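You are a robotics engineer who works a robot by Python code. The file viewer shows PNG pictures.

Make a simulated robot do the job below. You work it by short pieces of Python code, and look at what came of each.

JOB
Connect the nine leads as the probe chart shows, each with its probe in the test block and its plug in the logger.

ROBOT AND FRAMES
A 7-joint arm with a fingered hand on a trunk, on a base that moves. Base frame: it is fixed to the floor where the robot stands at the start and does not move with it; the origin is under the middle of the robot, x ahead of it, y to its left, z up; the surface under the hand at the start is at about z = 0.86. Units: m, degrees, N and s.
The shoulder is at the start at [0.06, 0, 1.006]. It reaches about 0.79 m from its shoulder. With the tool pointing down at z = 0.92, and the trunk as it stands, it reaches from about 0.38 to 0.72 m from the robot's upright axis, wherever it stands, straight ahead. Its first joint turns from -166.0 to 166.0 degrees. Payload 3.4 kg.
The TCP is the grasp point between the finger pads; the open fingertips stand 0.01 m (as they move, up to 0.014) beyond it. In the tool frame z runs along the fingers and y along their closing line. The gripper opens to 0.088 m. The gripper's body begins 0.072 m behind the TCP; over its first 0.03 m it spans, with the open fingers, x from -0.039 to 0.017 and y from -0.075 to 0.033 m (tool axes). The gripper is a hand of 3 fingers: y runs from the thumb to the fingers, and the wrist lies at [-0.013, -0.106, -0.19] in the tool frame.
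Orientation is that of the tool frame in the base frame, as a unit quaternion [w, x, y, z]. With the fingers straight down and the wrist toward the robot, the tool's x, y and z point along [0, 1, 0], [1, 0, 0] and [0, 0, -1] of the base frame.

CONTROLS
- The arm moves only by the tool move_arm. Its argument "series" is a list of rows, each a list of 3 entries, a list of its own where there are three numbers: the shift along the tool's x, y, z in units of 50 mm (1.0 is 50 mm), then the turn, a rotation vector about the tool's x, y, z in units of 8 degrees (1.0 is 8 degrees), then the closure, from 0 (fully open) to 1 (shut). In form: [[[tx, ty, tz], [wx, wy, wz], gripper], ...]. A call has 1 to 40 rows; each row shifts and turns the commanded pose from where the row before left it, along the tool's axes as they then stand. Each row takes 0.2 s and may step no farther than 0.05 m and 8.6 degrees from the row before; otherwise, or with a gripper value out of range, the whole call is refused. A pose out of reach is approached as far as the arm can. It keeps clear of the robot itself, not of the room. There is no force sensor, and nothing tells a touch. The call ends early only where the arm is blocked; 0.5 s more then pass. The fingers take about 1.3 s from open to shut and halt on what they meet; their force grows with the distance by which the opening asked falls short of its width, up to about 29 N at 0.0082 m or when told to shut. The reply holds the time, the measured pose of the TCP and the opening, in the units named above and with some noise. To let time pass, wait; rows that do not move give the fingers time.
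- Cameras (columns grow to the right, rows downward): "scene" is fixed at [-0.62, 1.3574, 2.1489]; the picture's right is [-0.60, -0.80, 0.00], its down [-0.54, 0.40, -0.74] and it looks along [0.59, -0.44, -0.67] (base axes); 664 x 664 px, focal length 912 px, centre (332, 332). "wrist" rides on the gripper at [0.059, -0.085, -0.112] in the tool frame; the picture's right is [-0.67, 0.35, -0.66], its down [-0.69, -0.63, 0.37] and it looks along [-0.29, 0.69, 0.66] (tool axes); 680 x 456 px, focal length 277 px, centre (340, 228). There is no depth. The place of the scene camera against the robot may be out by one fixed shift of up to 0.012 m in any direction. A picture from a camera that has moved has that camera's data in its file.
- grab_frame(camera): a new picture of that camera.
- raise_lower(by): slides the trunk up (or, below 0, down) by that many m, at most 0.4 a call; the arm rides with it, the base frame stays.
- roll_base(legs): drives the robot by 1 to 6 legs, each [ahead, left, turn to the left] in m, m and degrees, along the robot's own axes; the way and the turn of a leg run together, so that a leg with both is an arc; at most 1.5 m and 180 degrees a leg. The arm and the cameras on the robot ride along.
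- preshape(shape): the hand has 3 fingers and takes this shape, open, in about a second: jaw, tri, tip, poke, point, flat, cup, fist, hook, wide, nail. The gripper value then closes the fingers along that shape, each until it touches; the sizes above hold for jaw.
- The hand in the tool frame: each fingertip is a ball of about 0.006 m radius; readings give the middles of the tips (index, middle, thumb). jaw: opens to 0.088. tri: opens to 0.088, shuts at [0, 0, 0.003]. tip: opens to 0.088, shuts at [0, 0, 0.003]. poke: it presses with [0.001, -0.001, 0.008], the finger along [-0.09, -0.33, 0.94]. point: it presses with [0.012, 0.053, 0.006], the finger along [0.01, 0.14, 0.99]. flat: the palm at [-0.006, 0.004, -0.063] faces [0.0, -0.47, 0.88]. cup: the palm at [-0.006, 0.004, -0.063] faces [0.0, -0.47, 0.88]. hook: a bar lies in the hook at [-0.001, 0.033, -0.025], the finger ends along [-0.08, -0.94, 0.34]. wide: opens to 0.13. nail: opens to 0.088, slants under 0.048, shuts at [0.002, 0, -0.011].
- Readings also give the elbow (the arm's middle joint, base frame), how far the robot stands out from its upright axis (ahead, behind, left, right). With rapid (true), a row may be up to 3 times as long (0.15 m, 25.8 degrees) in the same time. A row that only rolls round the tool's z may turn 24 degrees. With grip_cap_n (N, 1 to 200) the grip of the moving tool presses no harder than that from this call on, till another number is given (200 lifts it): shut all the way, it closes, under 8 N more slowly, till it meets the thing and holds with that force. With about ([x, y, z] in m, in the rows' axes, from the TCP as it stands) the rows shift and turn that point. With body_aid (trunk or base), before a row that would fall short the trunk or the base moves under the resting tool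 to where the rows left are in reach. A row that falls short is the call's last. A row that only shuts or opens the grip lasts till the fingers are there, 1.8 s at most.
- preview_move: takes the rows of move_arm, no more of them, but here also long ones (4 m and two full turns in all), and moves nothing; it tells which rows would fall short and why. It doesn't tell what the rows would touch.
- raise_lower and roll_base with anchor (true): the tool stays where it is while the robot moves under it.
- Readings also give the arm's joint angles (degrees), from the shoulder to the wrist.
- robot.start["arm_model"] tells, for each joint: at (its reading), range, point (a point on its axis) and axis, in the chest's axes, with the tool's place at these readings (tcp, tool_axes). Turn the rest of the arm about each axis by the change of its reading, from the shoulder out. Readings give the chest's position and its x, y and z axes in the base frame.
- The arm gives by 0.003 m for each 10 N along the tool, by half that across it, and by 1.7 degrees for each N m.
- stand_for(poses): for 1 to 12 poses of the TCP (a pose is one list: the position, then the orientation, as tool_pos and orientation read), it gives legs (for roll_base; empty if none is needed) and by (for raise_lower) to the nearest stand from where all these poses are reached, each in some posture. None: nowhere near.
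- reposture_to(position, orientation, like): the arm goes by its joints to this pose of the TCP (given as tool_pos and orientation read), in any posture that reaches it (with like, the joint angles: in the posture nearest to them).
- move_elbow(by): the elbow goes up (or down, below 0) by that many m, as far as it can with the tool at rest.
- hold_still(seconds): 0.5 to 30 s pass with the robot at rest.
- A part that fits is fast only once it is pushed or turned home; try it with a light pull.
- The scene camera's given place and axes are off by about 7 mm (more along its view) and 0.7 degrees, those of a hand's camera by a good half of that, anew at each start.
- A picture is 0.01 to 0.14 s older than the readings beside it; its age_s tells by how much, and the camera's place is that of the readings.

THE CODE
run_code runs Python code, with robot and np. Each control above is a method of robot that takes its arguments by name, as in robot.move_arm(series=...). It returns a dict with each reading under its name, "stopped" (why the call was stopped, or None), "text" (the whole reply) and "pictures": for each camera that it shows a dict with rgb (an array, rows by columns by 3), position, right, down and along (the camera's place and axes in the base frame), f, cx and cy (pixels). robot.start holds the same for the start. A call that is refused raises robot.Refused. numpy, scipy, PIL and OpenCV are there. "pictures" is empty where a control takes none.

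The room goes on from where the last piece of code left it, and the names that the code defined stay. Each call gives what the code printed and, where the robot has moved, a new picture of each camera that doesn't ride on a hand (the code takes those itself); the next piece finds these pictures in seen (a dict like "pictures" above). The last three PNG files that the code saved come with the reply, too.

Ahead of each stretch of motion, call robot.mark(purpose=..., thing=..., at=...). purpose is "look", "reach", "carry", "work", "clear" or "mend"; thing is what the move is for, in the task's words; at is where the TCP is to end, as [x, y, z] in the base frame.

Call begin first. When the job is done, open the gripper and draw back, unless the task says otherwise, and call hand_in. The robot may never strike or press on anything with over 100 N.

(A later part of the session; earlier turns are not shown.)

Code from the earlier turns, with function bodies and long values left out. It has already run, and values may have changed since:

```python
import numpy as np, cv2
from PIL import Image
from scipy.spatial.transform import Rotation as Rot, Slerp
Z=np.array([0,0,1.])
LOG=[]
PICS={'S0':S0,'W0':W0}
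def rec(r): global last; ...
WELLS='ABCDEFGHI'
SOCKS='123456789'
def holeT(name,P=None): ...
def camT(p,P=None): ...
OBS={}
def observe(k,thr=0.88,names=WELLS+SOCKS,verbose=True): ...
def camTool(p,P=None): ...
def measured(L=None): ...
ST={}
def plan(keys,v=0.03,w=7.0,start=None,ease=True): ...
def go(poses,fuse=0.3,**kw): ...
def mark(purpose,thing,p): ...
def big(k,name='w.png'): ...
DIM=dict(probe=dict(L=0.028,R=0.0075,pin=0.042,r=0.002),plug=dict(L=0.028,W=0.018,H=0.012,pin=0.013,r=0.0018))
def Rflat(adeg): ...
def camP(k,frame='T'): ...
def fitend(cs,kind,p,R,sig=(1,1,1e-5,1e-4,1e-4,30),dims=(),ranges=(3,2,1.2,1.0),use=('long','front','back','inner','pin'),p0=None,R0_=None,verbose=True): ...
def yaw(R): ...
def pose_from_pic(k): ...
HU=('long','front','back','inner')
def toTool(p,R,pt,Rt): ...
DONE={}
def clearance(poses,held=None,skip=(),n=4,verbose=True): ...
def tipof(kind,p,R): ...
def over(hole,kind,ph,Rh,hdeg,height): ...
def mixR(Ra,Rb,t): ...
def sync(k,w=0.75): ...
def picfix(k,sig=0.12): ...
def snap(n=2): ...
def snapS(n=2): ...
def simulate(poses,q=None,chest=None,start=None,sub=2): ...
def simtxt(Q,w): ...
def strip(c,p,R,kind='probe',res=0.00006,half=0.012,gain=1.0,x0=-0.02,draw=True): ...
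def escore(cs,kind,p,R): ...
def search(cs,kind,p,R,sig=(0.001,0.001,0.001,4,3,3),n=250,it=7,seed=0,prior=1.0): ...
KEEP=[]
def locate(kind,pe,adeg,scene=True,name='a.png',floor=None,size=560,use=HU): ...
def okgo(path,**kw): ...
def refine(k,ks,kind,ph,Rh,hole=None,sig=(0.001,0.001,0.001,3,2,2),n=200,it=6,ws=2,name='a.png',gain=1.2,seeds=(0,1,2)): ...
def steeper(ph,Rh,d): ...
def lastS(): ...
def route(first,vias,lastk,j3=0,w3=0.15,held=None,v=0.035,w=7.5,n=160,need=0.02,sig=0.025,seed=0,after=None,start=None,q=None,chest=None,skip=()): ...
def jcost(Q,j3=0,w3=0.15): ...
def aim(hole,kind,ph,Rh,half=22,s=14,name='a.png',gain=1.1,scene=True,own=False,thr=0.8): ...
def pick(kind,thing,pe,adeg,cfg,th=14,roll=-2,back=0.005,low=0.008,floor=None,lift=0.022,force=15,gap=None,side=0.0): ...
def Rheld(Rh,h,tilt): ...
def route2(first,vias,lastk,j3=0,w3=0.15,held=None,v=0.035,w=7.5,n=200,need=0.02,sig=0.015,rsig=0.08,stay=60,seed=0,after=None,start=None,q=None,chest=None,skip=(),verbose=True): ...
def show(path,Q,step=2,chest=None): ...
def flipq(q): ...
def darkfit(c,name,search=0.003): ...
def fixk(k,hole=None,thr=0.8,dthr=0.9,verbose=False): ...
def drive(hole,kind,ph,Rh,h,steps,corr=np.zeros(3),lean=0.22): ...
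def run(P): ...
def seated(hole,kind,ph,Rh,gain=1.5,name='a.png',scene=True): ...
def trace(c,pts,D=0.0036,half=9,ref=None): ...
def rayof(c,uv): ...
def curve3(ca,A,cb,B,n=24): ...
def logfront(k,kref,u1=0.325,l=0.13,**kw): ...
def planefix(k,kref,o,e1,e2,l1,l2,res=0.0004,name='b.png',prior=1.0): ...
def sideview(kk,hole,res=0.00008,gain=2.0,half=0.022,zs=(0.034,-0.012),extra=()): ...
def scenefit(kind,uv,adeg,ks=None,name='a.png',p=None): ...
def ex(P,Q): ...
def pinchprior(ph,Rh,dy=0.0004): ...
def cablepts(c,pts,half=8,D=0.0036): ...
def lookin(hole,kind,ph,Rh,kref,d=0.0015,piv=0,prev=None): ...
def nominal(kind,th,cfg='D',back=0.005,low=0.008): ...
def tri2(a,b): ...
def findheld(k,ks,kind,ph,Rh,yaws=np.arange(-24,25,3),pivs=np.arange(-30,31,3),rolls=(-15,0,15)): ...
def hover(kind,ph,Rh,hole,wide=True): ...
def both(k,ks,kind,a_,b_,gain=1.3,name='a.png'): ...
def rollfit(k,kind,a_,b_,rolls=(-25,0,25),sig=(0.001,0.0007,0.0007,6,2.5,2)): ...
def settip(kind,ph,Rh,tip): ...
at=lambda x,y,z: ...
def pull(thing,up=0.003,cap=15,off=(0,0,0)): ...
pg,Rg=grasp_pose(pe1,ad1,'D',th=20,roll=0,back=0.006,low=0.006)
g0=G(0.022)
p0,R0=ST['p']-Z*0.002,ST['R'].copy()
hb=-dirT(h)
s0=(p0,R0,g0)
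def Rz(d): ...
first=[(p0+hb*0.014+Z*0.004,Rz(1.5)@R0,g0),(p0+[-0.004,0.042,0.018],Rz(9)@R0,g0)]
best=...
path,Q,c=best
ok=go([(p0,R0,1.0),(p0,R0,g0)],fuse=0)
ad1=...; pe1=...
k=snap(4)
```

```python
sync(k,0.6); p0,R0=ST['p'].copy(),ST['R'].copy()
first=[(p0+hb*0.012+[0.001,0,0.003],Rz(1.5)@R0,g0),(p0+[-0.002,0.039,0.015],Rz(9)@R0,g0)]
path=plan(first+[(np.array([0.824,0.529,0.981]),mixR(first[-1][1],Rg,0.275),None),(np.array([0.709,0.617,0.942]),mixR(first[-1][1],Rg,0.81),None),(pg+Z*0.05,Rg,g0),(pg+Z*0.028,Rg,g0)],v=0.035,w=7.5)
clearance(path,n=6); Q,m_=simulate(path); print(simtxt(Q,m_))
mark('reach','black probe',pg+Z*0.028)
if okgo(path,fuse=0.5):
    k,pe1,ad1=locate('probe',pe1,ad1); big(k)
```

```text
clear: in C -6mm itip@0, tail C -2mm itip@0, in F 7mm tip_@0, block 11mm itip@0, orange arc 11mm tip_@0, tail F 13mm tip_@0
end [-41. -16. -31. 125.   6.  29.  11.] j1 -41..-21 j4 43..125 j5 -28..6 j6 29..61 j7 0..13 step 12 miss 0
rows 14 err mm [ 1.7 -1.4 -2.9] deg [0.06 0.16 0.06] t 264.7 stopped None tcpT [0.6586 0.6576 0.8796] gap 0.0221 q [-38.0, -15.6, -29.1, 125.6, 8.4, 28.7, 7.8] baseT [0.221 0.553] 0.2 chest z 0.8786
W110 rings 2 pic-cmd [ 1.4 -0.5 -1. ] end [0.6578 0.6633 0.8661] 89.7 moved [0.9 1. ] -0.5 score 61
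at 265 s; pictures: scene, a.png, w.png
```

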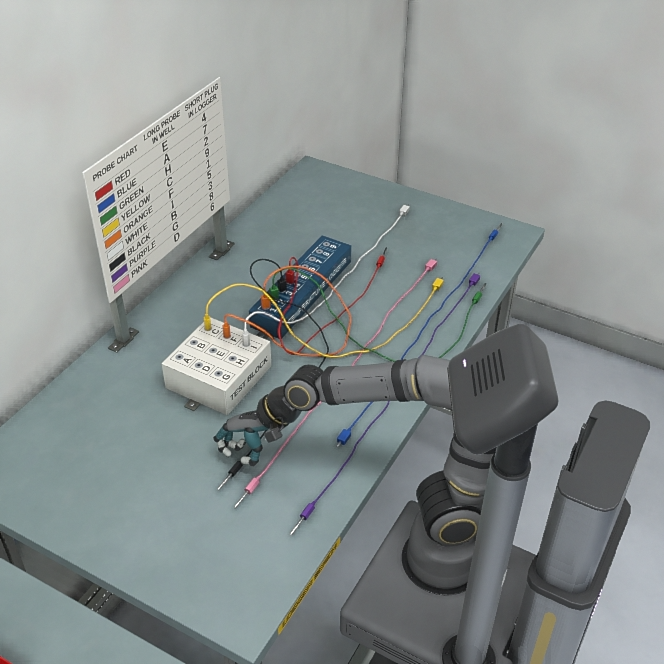

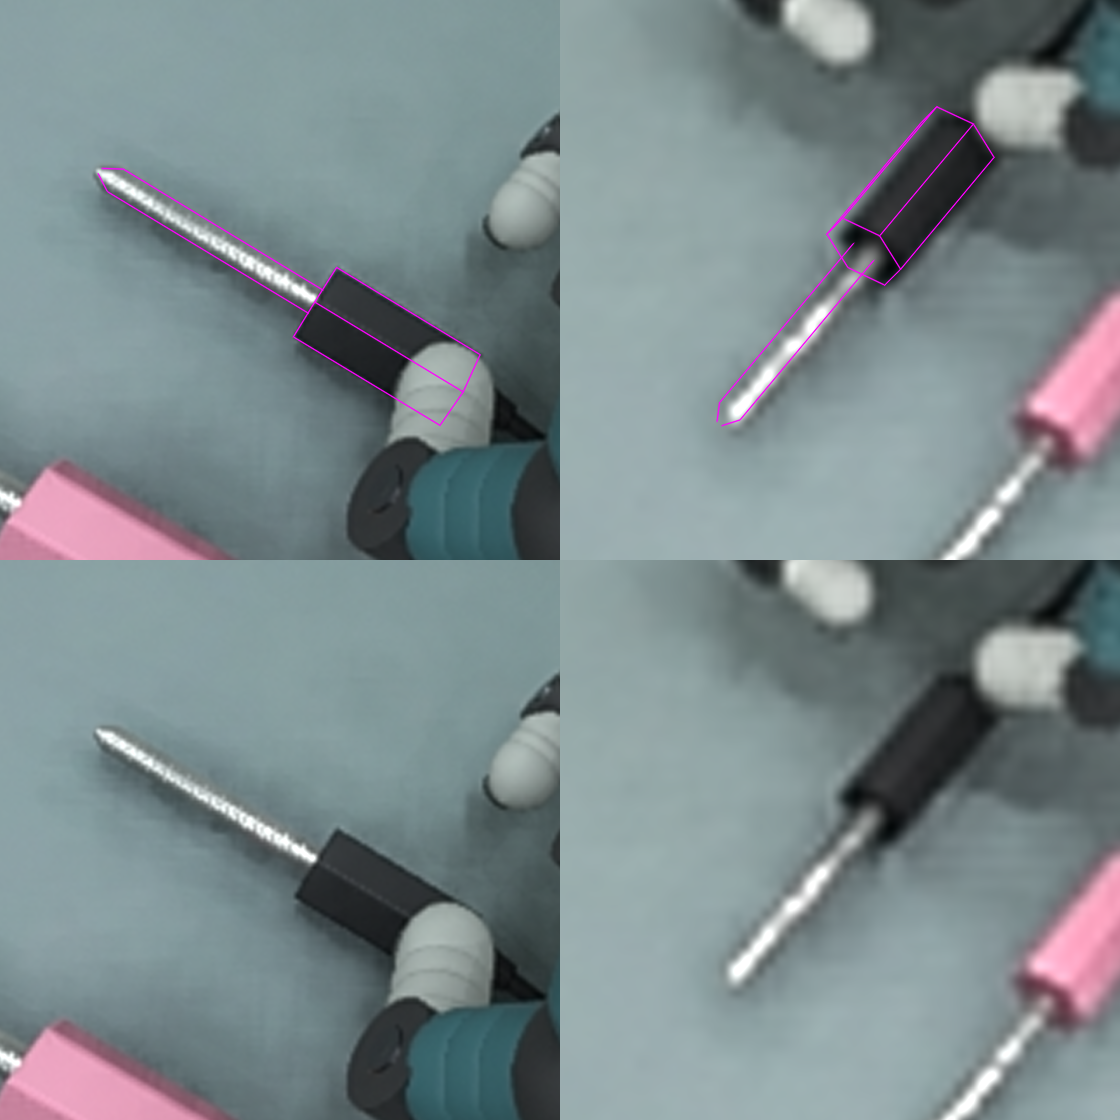

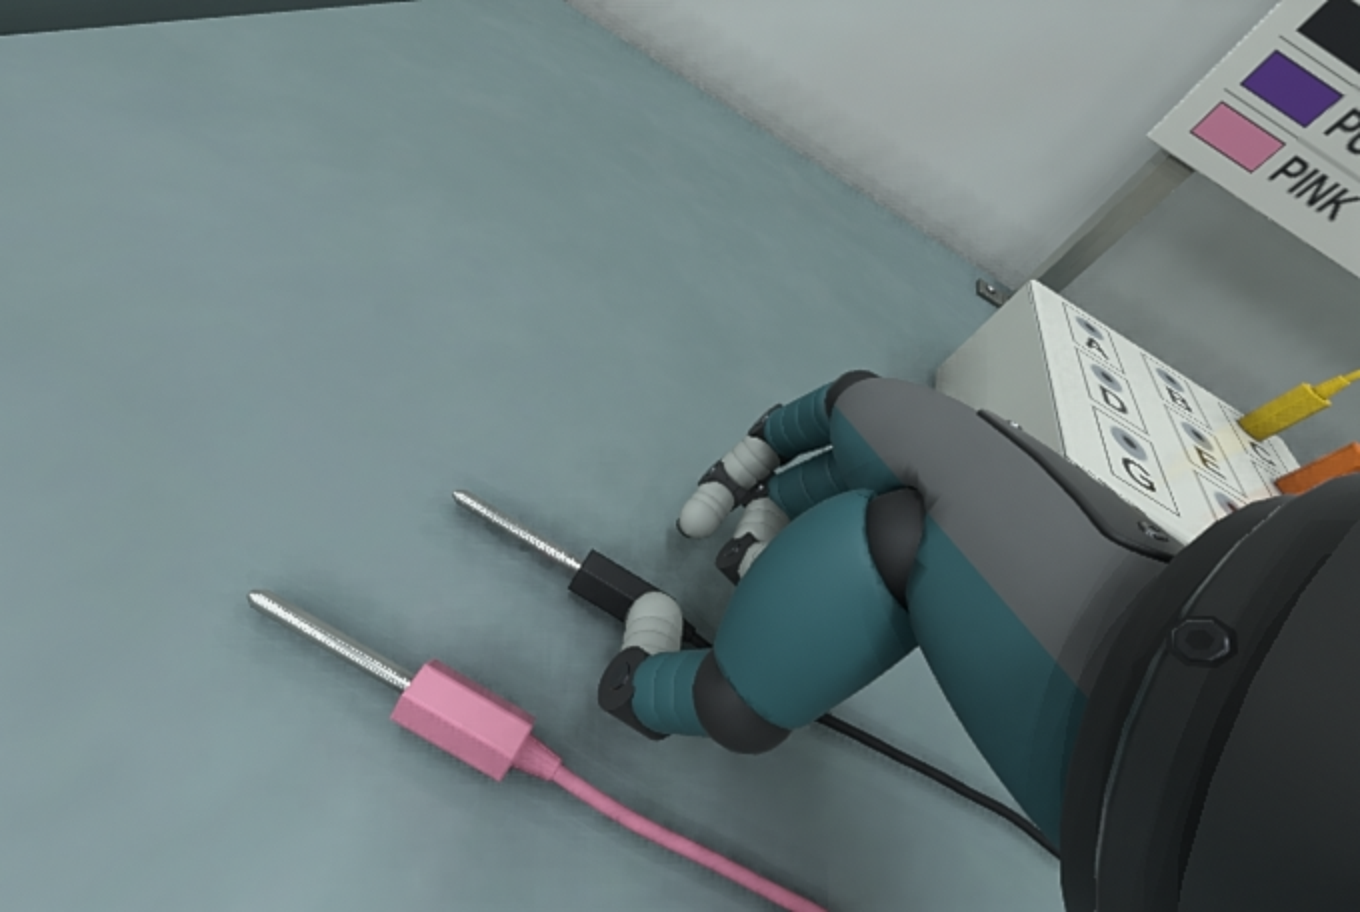

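```python
pt,Rt=pose_from_pic(k); new=0.5*(pt+measured()[0]); print(((new-ST['p'])*1e3).round(1)); pe1=np.array([0.6578,0.6633,pe1[2]])+(new-pt)*[1,1,0]; ST['p']=new
res=pick('probe','black probe',pe1,ad1,'D',th=20,roll=0.5,back=0.006,low=0.006,force=12,lift=0.025,gap=0.022,side=0.0008)
def afterpick(kind,pe1,ad1,res):
    pg,Rg=res; k=snap(3); ks=snapS(4); observe(k,verbose=False,thr=0.9,names=[h_ for h_ in WELLS+SOCKS if h_ not in DONE])
    if sum(a==k for a,b in OBS)>=3: picfix(k)
    a_,b_=toTool(pe1,Rflat(ad1),pg,Rg); print((a_*1e3).round(1),b_[:,0].round(3))
    a_,b_=findheld(k,ks,kind,a_,b_,yaws=np.arange(-21,13,3),pivs=np.arange(-18,13,3)); ph,Rh=refine(k,ks,kind,a_,b_,seeds=(0,1)); return k,ks,ph,Rh
if res: k,ks,ph,Rh=afterpick('probe',pe1,ad1,res)
```

```text
[ 0.3 -0.3 -0.6]
rows 5 err mm [-0.4 -3.3  0.5] deg [0.27 0.23 0.02] t 266.6 stopped None tcpT [0.658  0.6566 0.8552] gap 0.0136 q [-39.4, -14.2, -30.9, 129.2, 11.1, 23.3, 5.2] baseT [0.221 0.553] 0.2 chest z 0.8785
shut: [[0.0017, 0.011, -0.0101], [-0.0077, -0.0028, -0.039], [0.0022, -0.0151, -0.0122]]
rows 5 err mm [-1.7 -1.3 -1.2] deg [0.24 0.16 0.03] t 268.2 stopped None tcpT [0.6573 0.6577 0.8794] gap 0.0085 q [-37.0, -16.1, -27.6, 126.4, 7.9, 27.8, 9.0] baseT [0.221 0.553] 0.2 chest z 0.8786
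lifted: [[0.0026, 0.0096, -0.0099], [-0.008, -0.0019, -0.0481], [0.0023, -0.0134, -0.0115]]
[ 6.8 -1.3 -9.4] [0.94  0.    0.342]
[310, 294, 204, 329]
  in hand [ 8.8 -2.8 -9. ] [ 0.94  -0.081  0.332] tip [61.4 -7.4  9.6] score 390 
  in hand [ 8.7 -2.8 -9. ] [ 0.939 -0.078  0.334] tip [61.3 -7.2  9.7] score 388
at 268 s; pictures: scene, a.png
```

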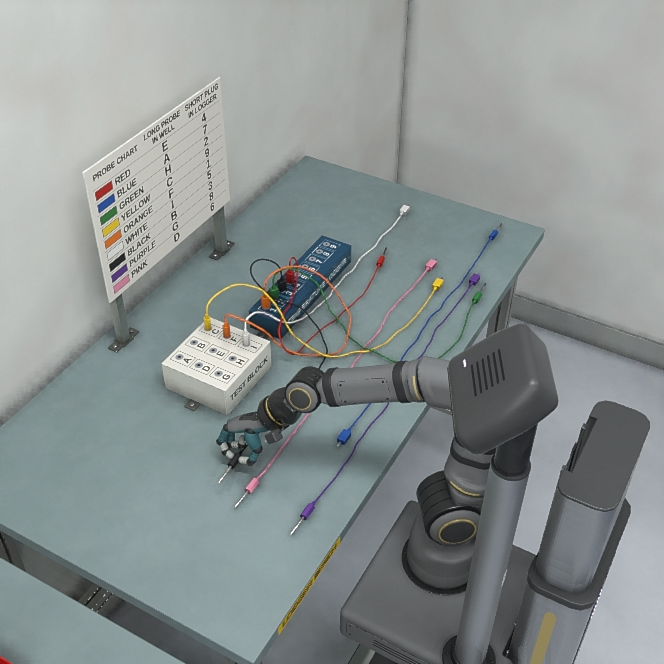

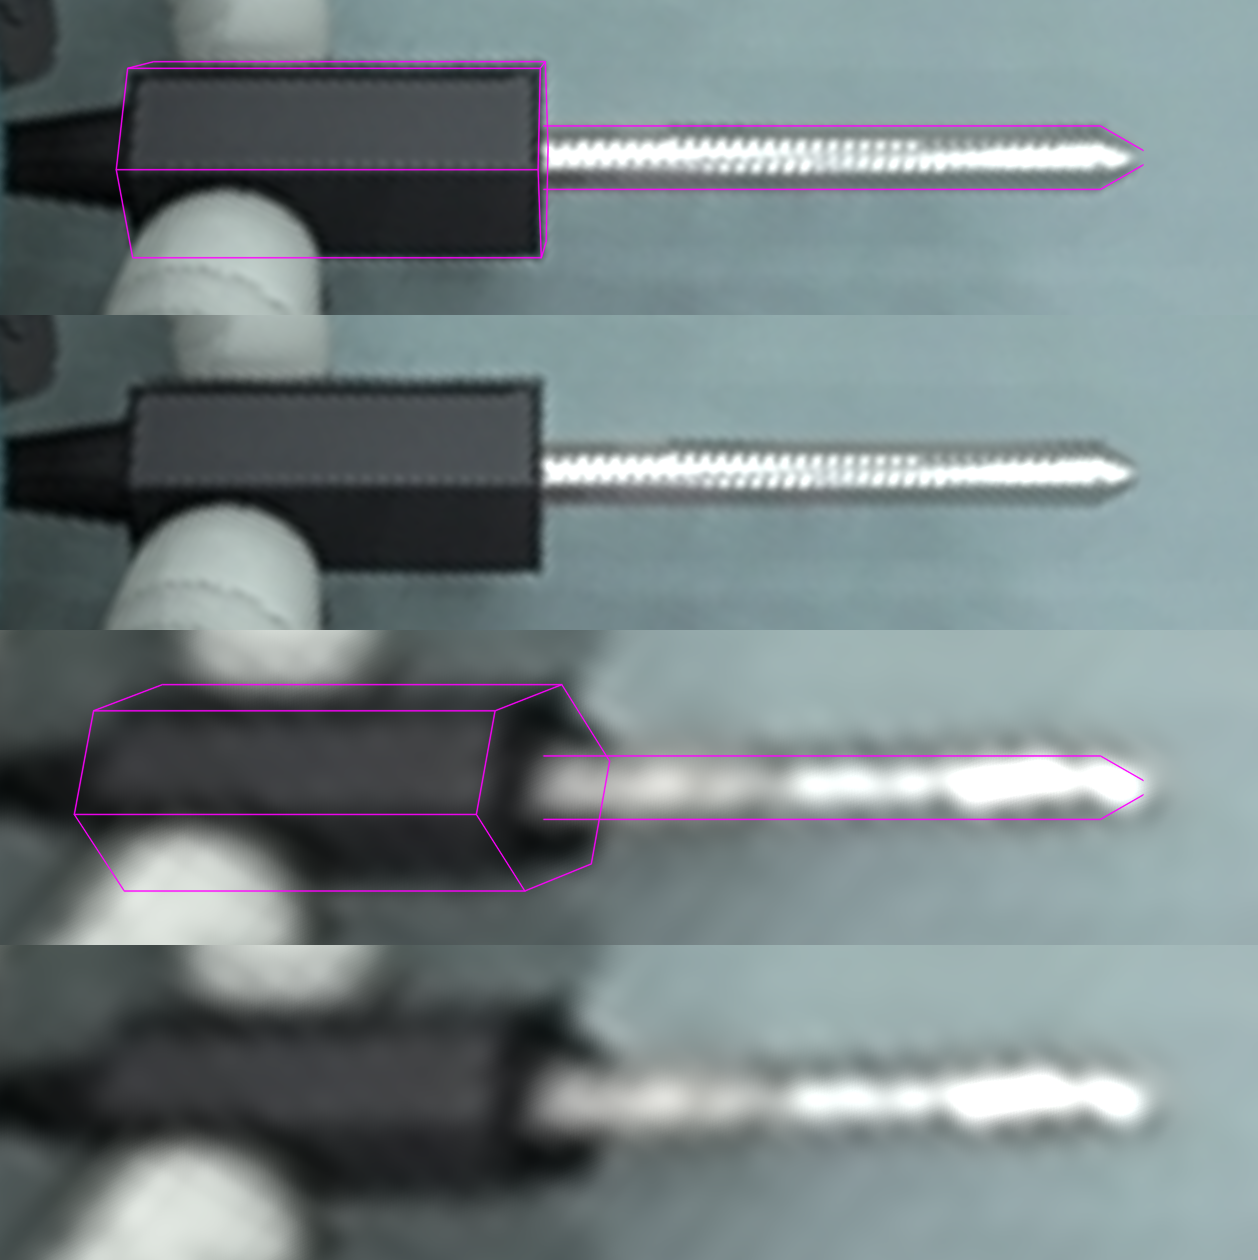

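```python
print(DIM)
ims=[]
for kk,p_,a_ in (('W97',[0.540,0.7336,0.8661],91.6),('W100',[0.5373,0.7329,0.8661],93.7),('W110',[0.6578,0.6633,0.8661],89.7)):
    c=camT(PICS[kk]); p5,R5=fitend([camP(kk)],'probe',np.array(p_),Rflat(a_),use=HU,ranges=(1.2,1),sig=(0.002,0.002,1e-5,1e-4,1e-4,2),verbose=False)
    ims.append(strip(c,p5,R5,'probe',res=0.00006,half=0.009,gain=1.1,x0=-0.018))
c=camT(PICS['W110']); p5,R5=fitend([camP('W110')],'probe',np.array([0.610,0.683,0.8661]),Rflat(89),use=HU,ranges=(4,3,2,1.2,1),sig=(0.004,0.004,1e-5,1e-4,1e-4,4),verbose=False); print(p5,yaw(R5)); ims.append(strip(c,p5,R5,'probe',res=0.00006,half=0.009,gain=1.1,x0=-0.018))
Image.fromarray(np.vstack(ims)).save('a.png')
```

```text
{'probe': {'L': 0.028, 'R': 0.0075, 'pin': 0.042, 'r': 0.00222}, 'plug': {'L': 0.0275, 'W': 0.0158, 'H': 0.0116, 'pin': 0.0142, 'r': 0.00175}}
[0.60998641 0.68145413 0.86610117] 90.02638505217595
at 268 s; pictures: a.png
```

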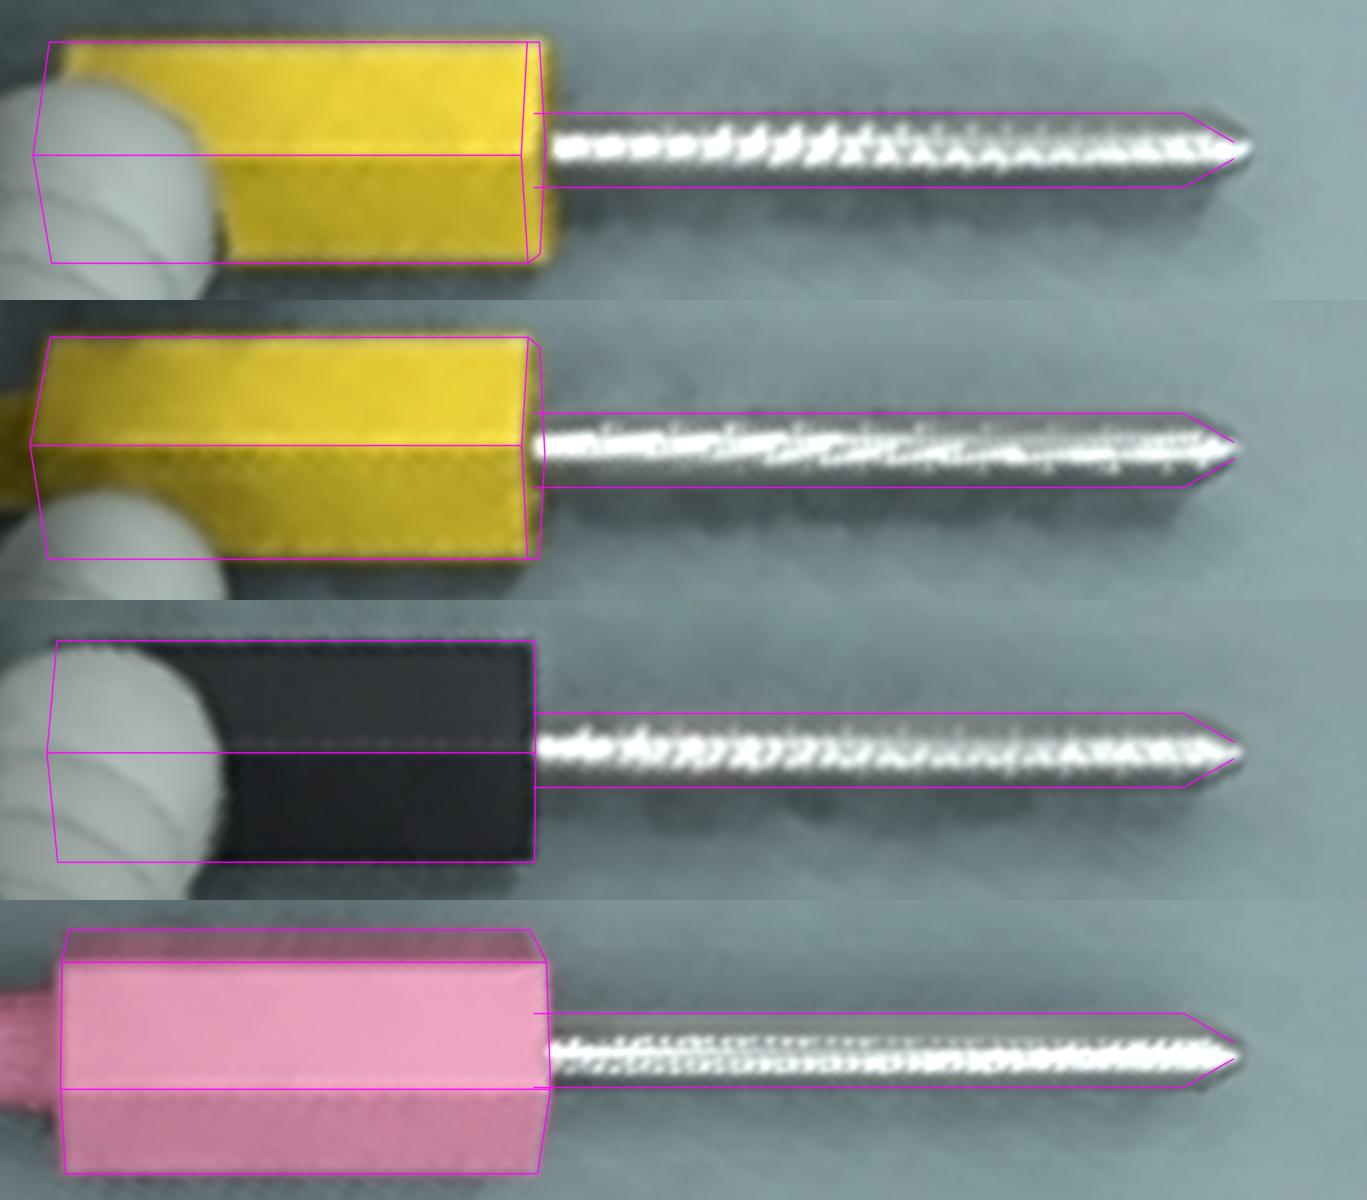

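```python
DIM['probe']['pin']=0.0425
ph=ph+np.array([-0.39,0.56,0.73])*0.001
HELD=('probe',ph,Rh); h=-88
KEEP.append(('yellow arc',np.array([0.80,0.33,0]),np.array([0.885,0.435,1.0])))
pH,RH=over('B','probe',ph,Rh,h,0.016); aft=[over('B','probe',ph,Rh,h,d_)+(1.0,) for d_ in (-0.01,-0.042)]
vias=[(np.array([0.675,0.61,0.975]),Rheld(Rh,-88,62)),(np.array([0.725,0.535,1.05]),Rheld(Rh,-82,32)),(np.array([0.795,0.465,1.09]),Rheld(Rh,-80,10)),(np.array([0.862,0.458,1.07]),Rheld(Rh,-84,0))]
best=None
for seed in (0,1):
    r_=route2([(ST['p']+[0.002,-0.004,0.015],ST['R'],None)],vias,[(pH+[0,0,0.022],RH,None),(pH,RH,None)],held=HELD,n=100,seed=seed,after=aft,stay=150)
    if best is None or r_[2]<best[2]: best=r_
path,Q,c=best; show(path,Q[:len(path)]); clearance(path,HELD,n=6)
```

```text
route 18 rows cost 25.4 short 0.0 nudges [[0.0, 0.0, 0.0], [0.0, 0.0, 0.0], [0.0, 0.0, 0.0], [0.0, 0.0, 0.0]] [0. 0. 0. 0.]
end [-25.  38. -23.  69. -71.  51.  25.] j1 -36..-20 j4 56..124 j5 -71..7 j6 30..62 j7 -1..25 step 9 miss 0 elbow [0.46 0.62 1.06]
route 18 rows cost 25.4 short 0.0 nudges [[0.0, 0.0, 0.0], [0.0, 0.0, 0.0], [0.0, 0.0, 0.0], [0.0, 0.0, 0.0]] [0. 0. 0. 0.]
end [-25.  38. -23.  69. -71.  51.  25.] j1 -36..-20 j4 56..124 j5 -71..7 j6 30..62 j7 -1..25 step 9 miss 0 elbow [0.46 0.62 1.06]
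[0.665 0.644 0.923] h 88 dip 74 [-33. -16. -23. 118.   0.  37.  14.] [0.25 0.52 1.14]
[0.67  0.626 0.953] h 81 dip 88 [-29. -14. -15. 109. -16.  49.  23.] [0.26 0.53 1.14]
[0.679 0.602 0.985] h -88 dip 78 [-28. -10. -11. 101. -28.  58.  24.] [0.27 0.54 1.14]
[0.699 0.569 1.021] h -85 dip 64 [-27.  -6. -10.  93. -37.  62.  16.] [0.29 0.55 1.14]
[0.728 0.531 1.053] h -82 dip 50 [-26.  -2. -12.  87. -45.  61.   7.] [0.31 0.56 1.14]
[0.765 0.484 1.081] h -80 dip 37 [-23.   4. -15.  81. -52.  55.  -0.] [0.33 0.57 1.14]
[0.823 0.461 1.086] h -81 dip 25 [-21.  17. -17.  71. -61.  51.   1.] [0.38 0.58 1.12]
[0.873 0.464 1.051] h -87 dip 19 [-20.  34. -19.  56. -64.  55.   5.] [0.45 0.6  1.08]
[0.877 0.468 1.007] h -88 dip 19 [-22.  37. -21.  61. -66.  54.  13.] [0.45 0.61 1.07]
clear: block 16mm pin@17, table 27mm body@0, yellow arc 35mm pin@15, in C 39mm pin@17, tail C 41mm pin@16, orange arc 46mm pin@15
at 268 s; pictures: none, as the robot has not moved
```

```python
mark('carry','black probe',pH)
okgo(path,fuse=0.3); print(last['fingertips'])
def toolstrip(k,kind,a_,b_,gain=1.4,name='a.png'):
    """close views of the handle and the tip, with millimetre ticks about the model"""
    c=camTool(PICS[k]); D=DIM[kind]; res=0.00004; x0=-0.019; ims=[strip(c,a_,b_,kind,res=res,half=0.009,gain=gain,draw=d_,x0=x0) for d_ in (True,False)]
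    for im in ims:
        for xc in (-D['L']/2,D['L']/2,D['L']/2+D['pin']):
            for m_ in range(-2,3): x=int(round((xc+m_*0.001-x0)/res)); im[:14 if m_ else 30,x]=(255,255,0); im[-(14 if m_ else 30):,x]=(255,255,0)
    im=np.vstack(ims); w=im.shape[1]
    Image.fromarray(im if kind=='plug' else np.hstack([im[:,:1000],im[:,w-480:]])).save(name)
def hover(kind,ph,Rh,hole,gain=1.4):
    k=snap(4); ks=snapS(6); print('rings',fixk(k)); cw=camP(k,'tool'); out=[]
    for pv in np.arange(-27,10,3):
        for y_ in np.arange(-12,13,3):
            a_,b_=steeper(ph,Rh,pv) if pv else (ph,Rh); ft=np.array(last['fingertips']); ctr=(ft[0]+ft[2])/2; Q_=Rz(y_); a_,b_=ctr+Q_@(a_-ctr),Q_@b_
            out.append((escore([cw],kind,a_,b_)-0.1*(y_**2),pv,y_,a_,b_))
    out.sort(key=lambda t:-t[0]); res=[]
    for o in out[:3]:
        for r_ in (-20,0,20): res.append(search([cw],kind,o[3],o[4]@Rot.from_rotvec([r_,0,0],degrees=True).as_matrix(),sig=(0.001,0.0007,0.0007,6,2.5,2),n=110,it=6))
    res.sort(key=lambda t:-t[2])
    for a,b,s_ in res[:4]: print('  in hand',(a*1e3).round(1),b[:,0].round(3),'tip',(tipof(kind,a,b)*1e3).round(1),round(s_))
    ph,Rh=res[0][:2]; big(k); toolstrip(k,kind,ph,Rh,gain)
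    Image.fromarray(PICS[ks]['rgb']).crop((150,200,480,480)).resize((1320,1120),Image.BICUBIC).save('s.png')
    pt,Rt=pose_from_pic(k); print(k,ks,'pic-cmd',((pt-ST['p'])*1e3).round(1),'axis',(Rt@Rh[:,0]).round(3),'theta',round(np.degrees(np.arcsin(Rh[2,0])),1),'tip - hole',((pt+Rt@tipof(kind,ph,Rh)-holeT(hole))*1e3).round(1)); return k,ks,ph,Rh
k,ks,ph,Rh=hover('probe',ph,Rh,'B')
```

```text
rows 18 err mm [-0.1 -1.2 -0.8] deg [-0.31  0.08 -0.13] t 272.3 stopped None tcpT [0.8765 0.4669 1.0065] gap 0.0075 q [-23.0, 36.8, -22.6, 60.7, -65.0, 53.6, 12.7] baseT [0.221 0.553] 0.2 chest z 0.8783
[[0.0027, 0.0092, -0.0096], [-0.0083, -0.0026, -0.0492], [0.0023, -0.0128, -0.0121]]
rings ['A', 'B', 'D', 'E']
  in hand [ 9.3 -1.  -8.1] [0.956 0.053 0.289] tip [63.3  2.   8.3] 198
  in hand [ 8.7 -1.4 -9.2] [ 0.986 -0.045  0.163] tip [64.4 -3.9  0. ] 177
  in hand [  9.7  -3.5 -11.9] [ 0.991 -0.079  0.107] tip [65.7 -8.  -5.9] 169
  in hand [  8.1  -2.6 -11. ] [ 0.987 -0.158 -0.008] tip [ 63.9 -11.5 -11.5] 169
W112 S86 pic-cmd [ 1.2 -1.1 -0.3] axis [ 0.132  0.041 -0.99 ] theta 16.8 tip - hole [ 9.9  0.9 15. ]
at 272 s; pictures: scene, w.png, a.png, s.png
```

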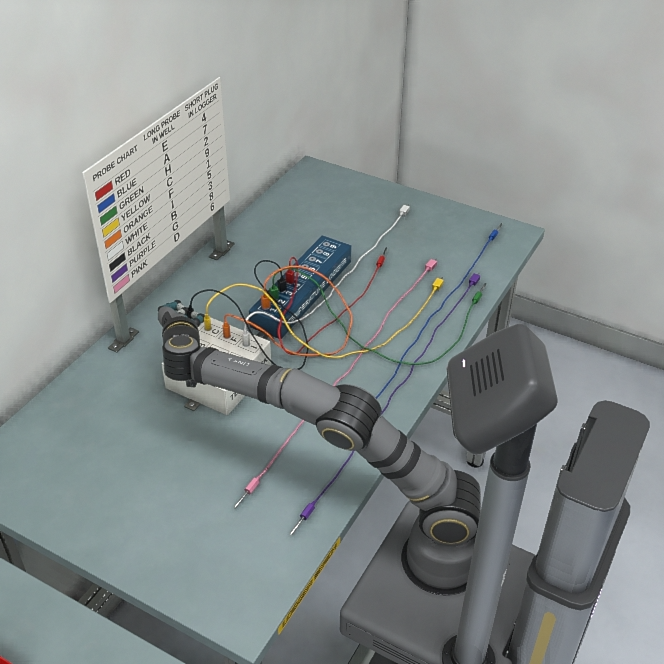

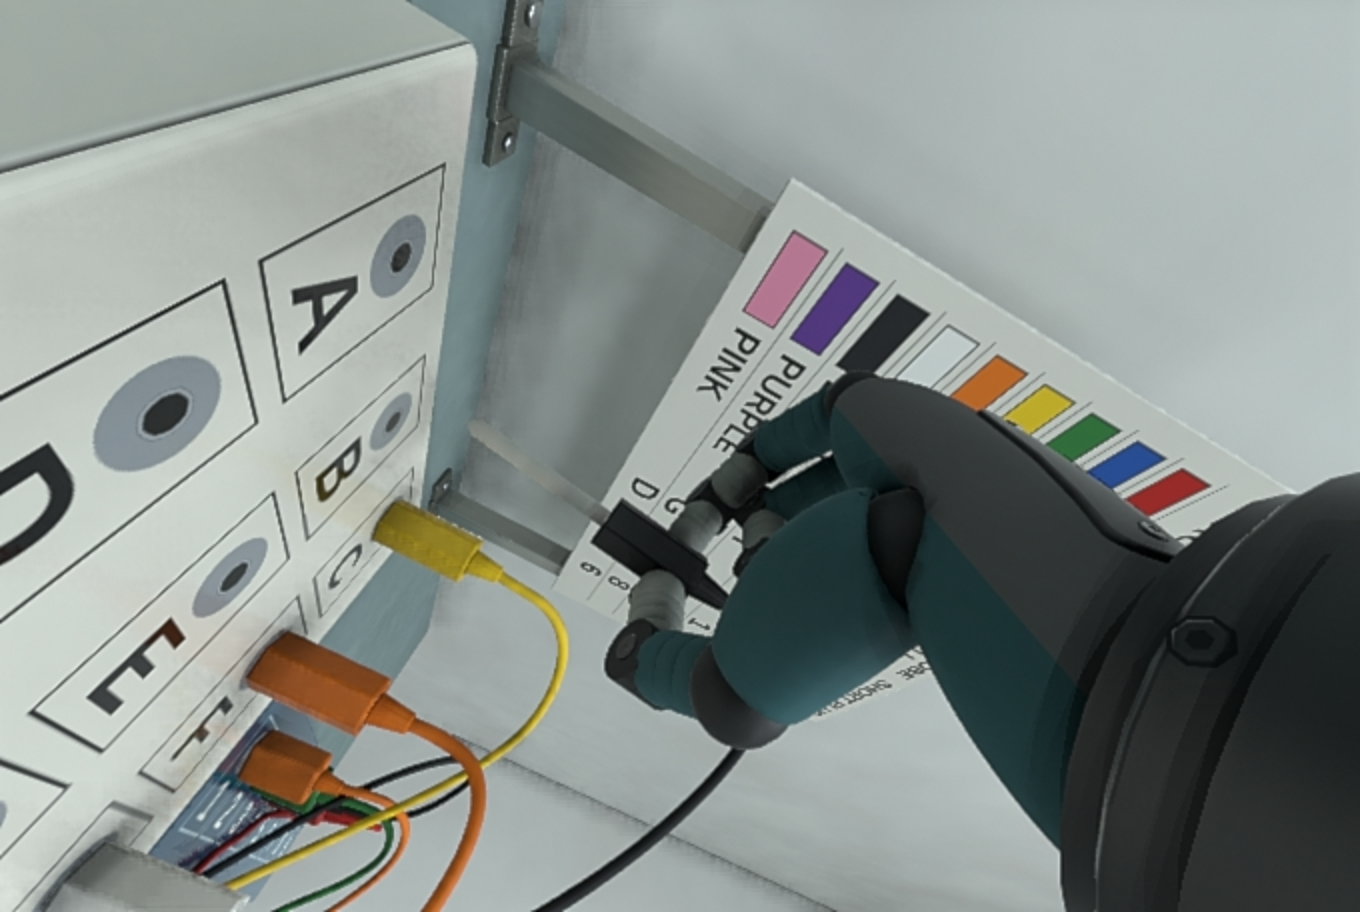

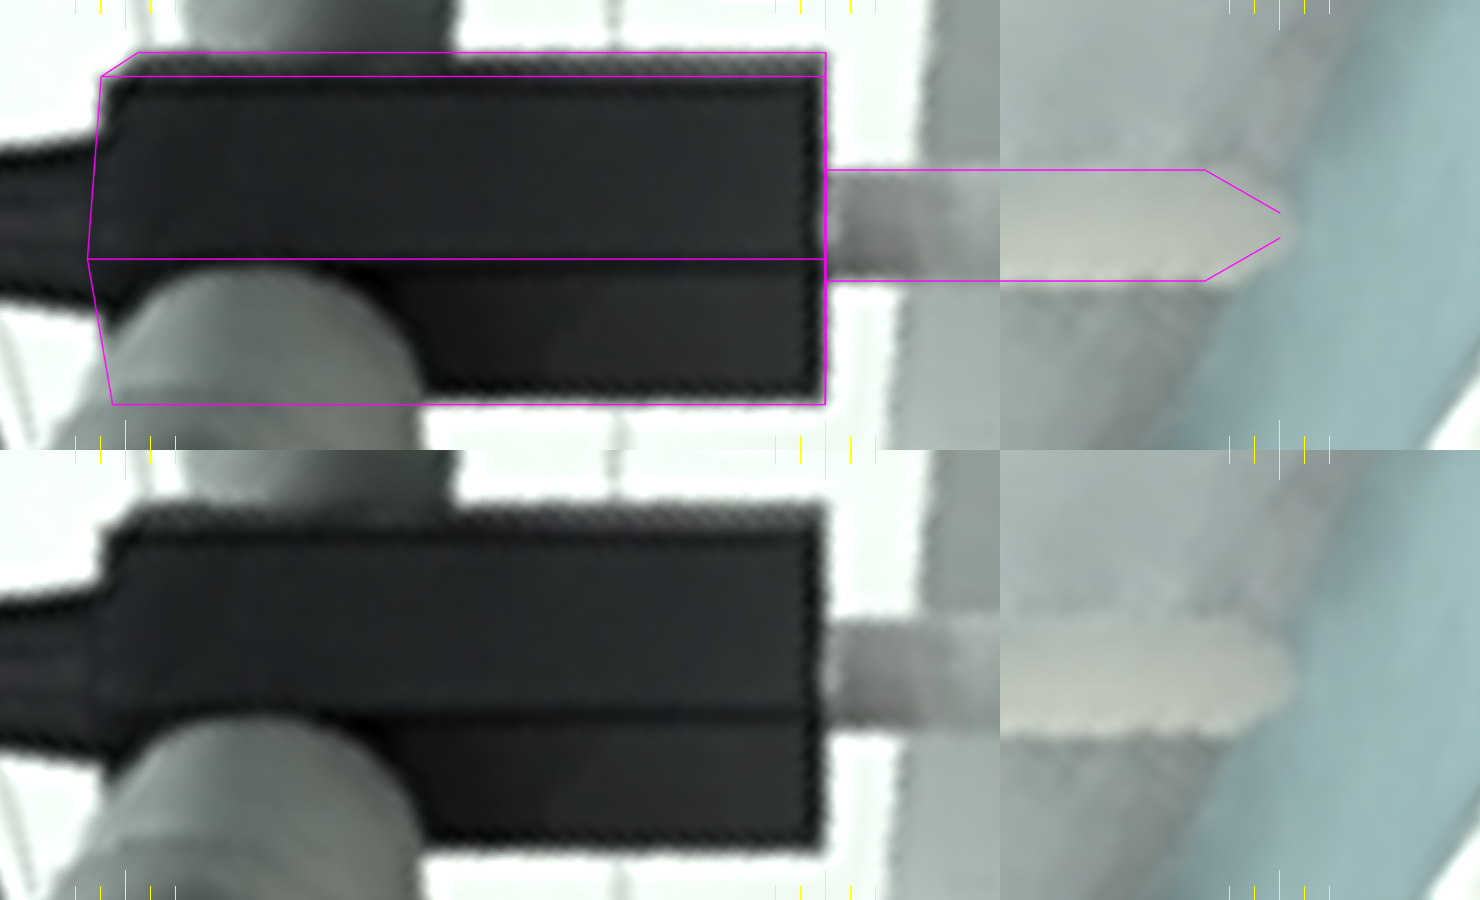

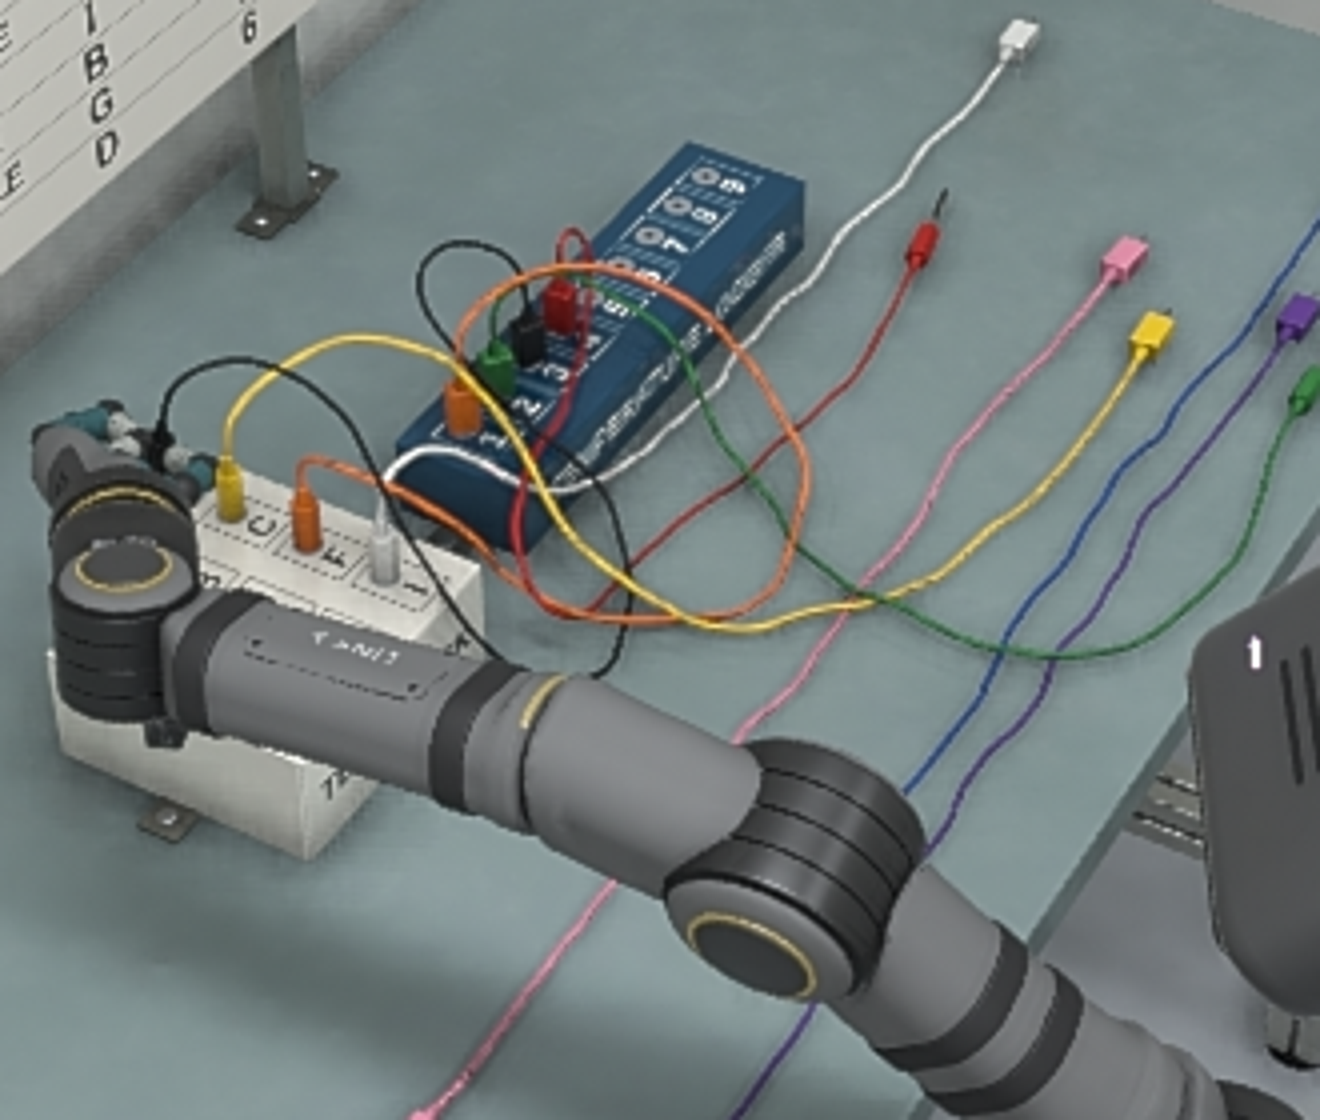

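```python
def deeper(k,kind,ph,Rh,d,lat=0.0):
    tip=tipof(kind,ph,Rh); v=tip-camTool(PICS[k])['position']; v/=np.linalg.norm(v); s_=np.cross(Rh[:,0],v); s_/=np.linalg.norm(s_)
    return settip(kind,ph,Rh,tip+v*d+s_*lat)
ph,Rh=deeper(k,'probe',ph,Rh,-0.0014,0.0001); print(Rh[:,0].round(3),(tipof('probe',ph,Rh)*1e3).round(1))
HELD=('probe',ph,Rh); sync(k,0.8); k2=k; H=holeT('B')
p1,R1=over('B','probe',ph,Rh,h,0.009); p2,R2=over('B','probe',ph,Rh,h,0.003)
path=plan([(p1,R1,None),(p2,R2,None)],v=0.008,w=4)
clearance(path,HELD,n=4); mark('carry','black probe',p2); okgo(path,fuse=0); print(last['fingertips'])
k=aim('B','probe',ph,Rh,own=False,scene=False); toolstrip(k,'probe',ph,Rh,name='strip.png')
```

```text
[0.961 0.04  0.273] [63.6  1.1  7.3]
clear: block 3mm pin@4, yellow arc 35mm body@0, tail C 38mm body@4, in C 39mm pin@3
rows 5 err mm [ 0.5 -1.   1.5] deg [-0.11  0.12 -0.03] t 273.7 stopped None tcpT [0.8768 0.4664 0.997 ] gap 0.0076 q [-22.6, 37.0, -21.3, 61.5, -64.6, 53.3, 5.3] baseT [0.221 0.553] 0.2 chest z 0.8783
[[0.0027, 0.0092, -0.0096], [-0.0083, -0.0026, -0.0492], [0.0023, -0.0128, -0.0121]]
W113 rings ['A', 'D', 'E'] pic-cmd [ 1.  -0.3  0.8] meas-cmd [ 0.5 -1.   1.5] tip - hole [ 0.9 -0.5  3.8]
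at 274 s; pictures: scene, a.png, strip.png
```

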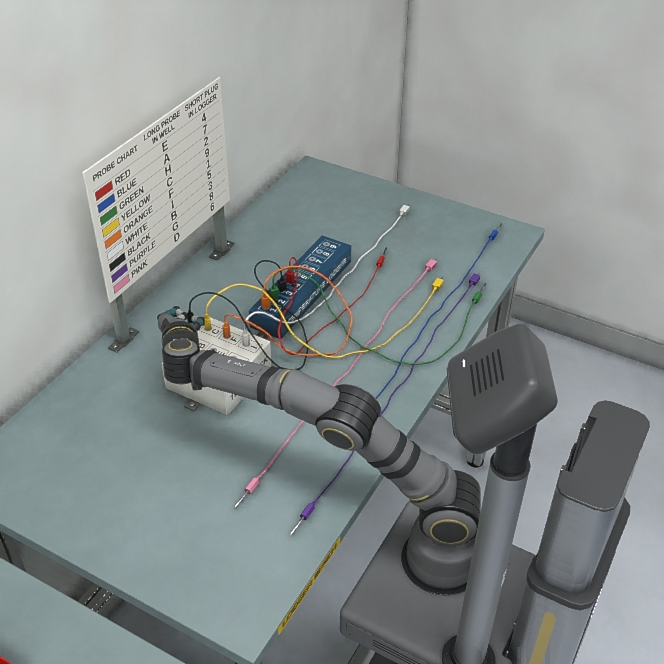

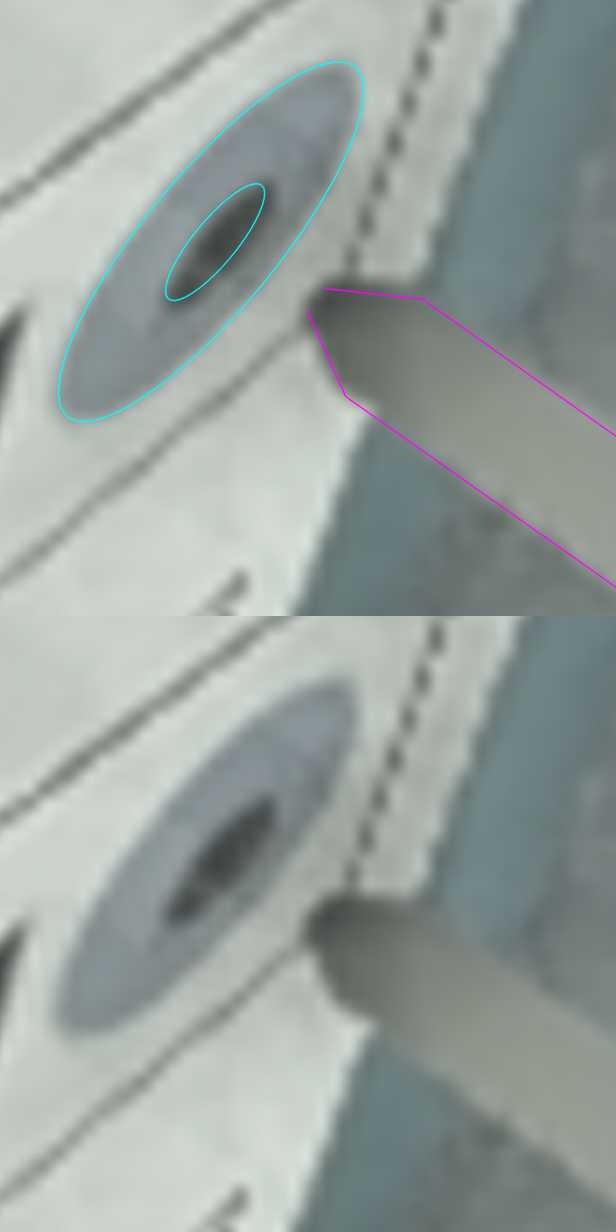

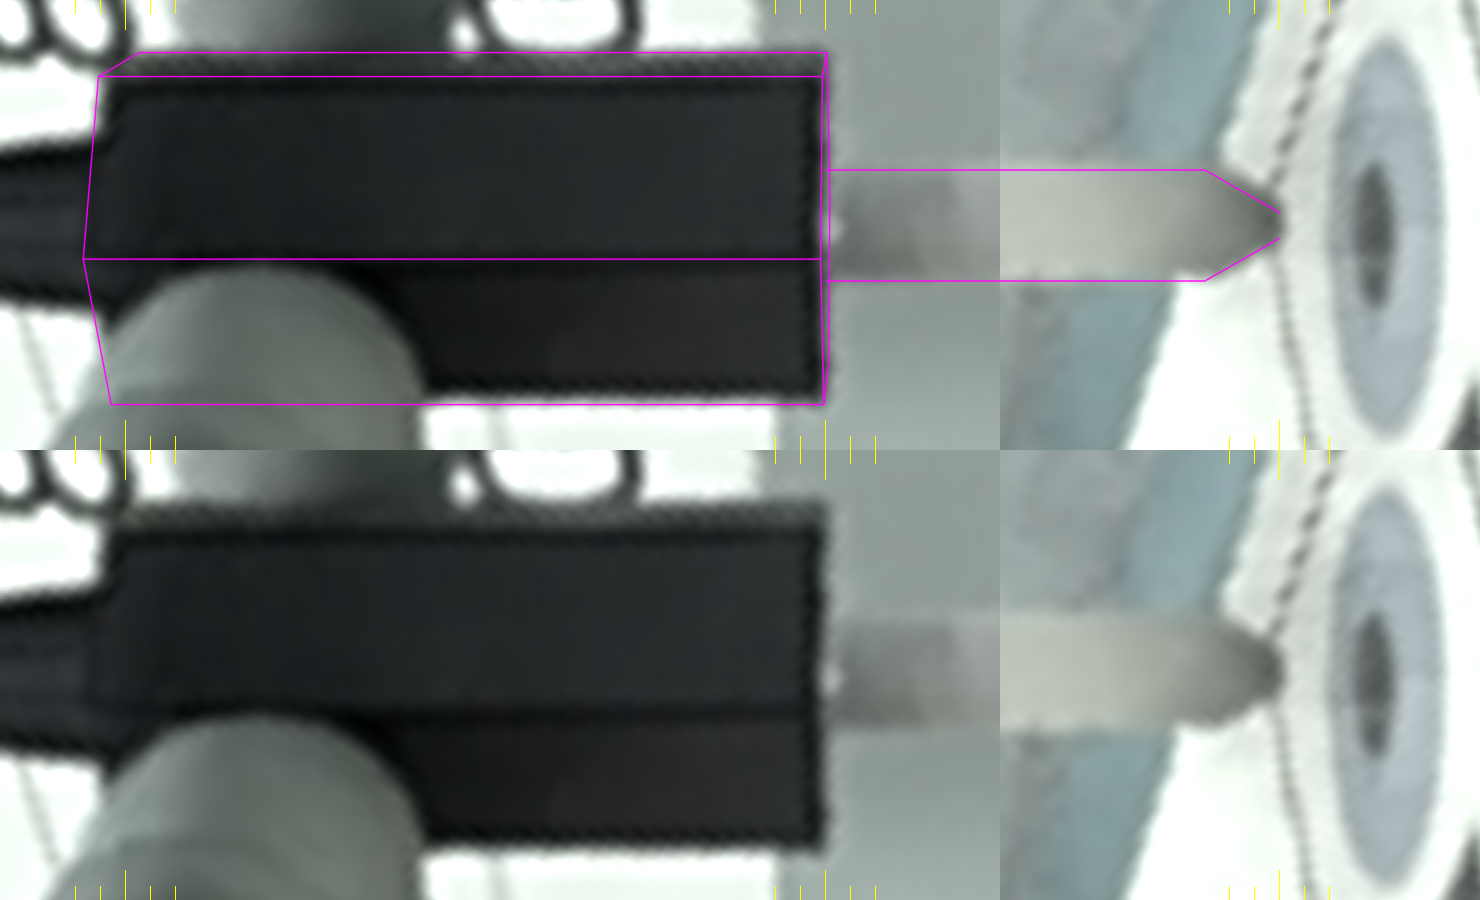

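```python
sync(k,0.9)
P=[over('B','probe',ph,Rh,h,d_)+(1.0,) for d_ in (0.002,0.0,-0.002,-0.0035)]
mark('work','black probe',P[-1][0]); run(P)
k=aim('B','probe',ph,Rh,own=False,scene=False)
```

```text
lag [-1.3  0.4  0.4] [-0.1   0.12 -0.02] t 275.1 stopped None tcpT [0.8747 0.4683 0.9905] gap 0.0078 q [-23.1, 36.8, -21.7, 63.2, -65.3, 52.8, 7.0] baseT [0.221 0.553] 0.2 chest z 0.8783
[[0.0027, 0.0092, -0.0096], [-0.0083, -0.0026, -0.0492], [0.0023, -0.0128, -0.0121]]
W114 rings ['A', 'D', 'E', 'H'] pic-cmd [-0.3  0.3 -0.1] meas-cmd [-1.3  0.4  0.4] tip - hole [-0.4  0.2 -3.6]
at 275 s; pictures: scene, a.png, strip.png
```

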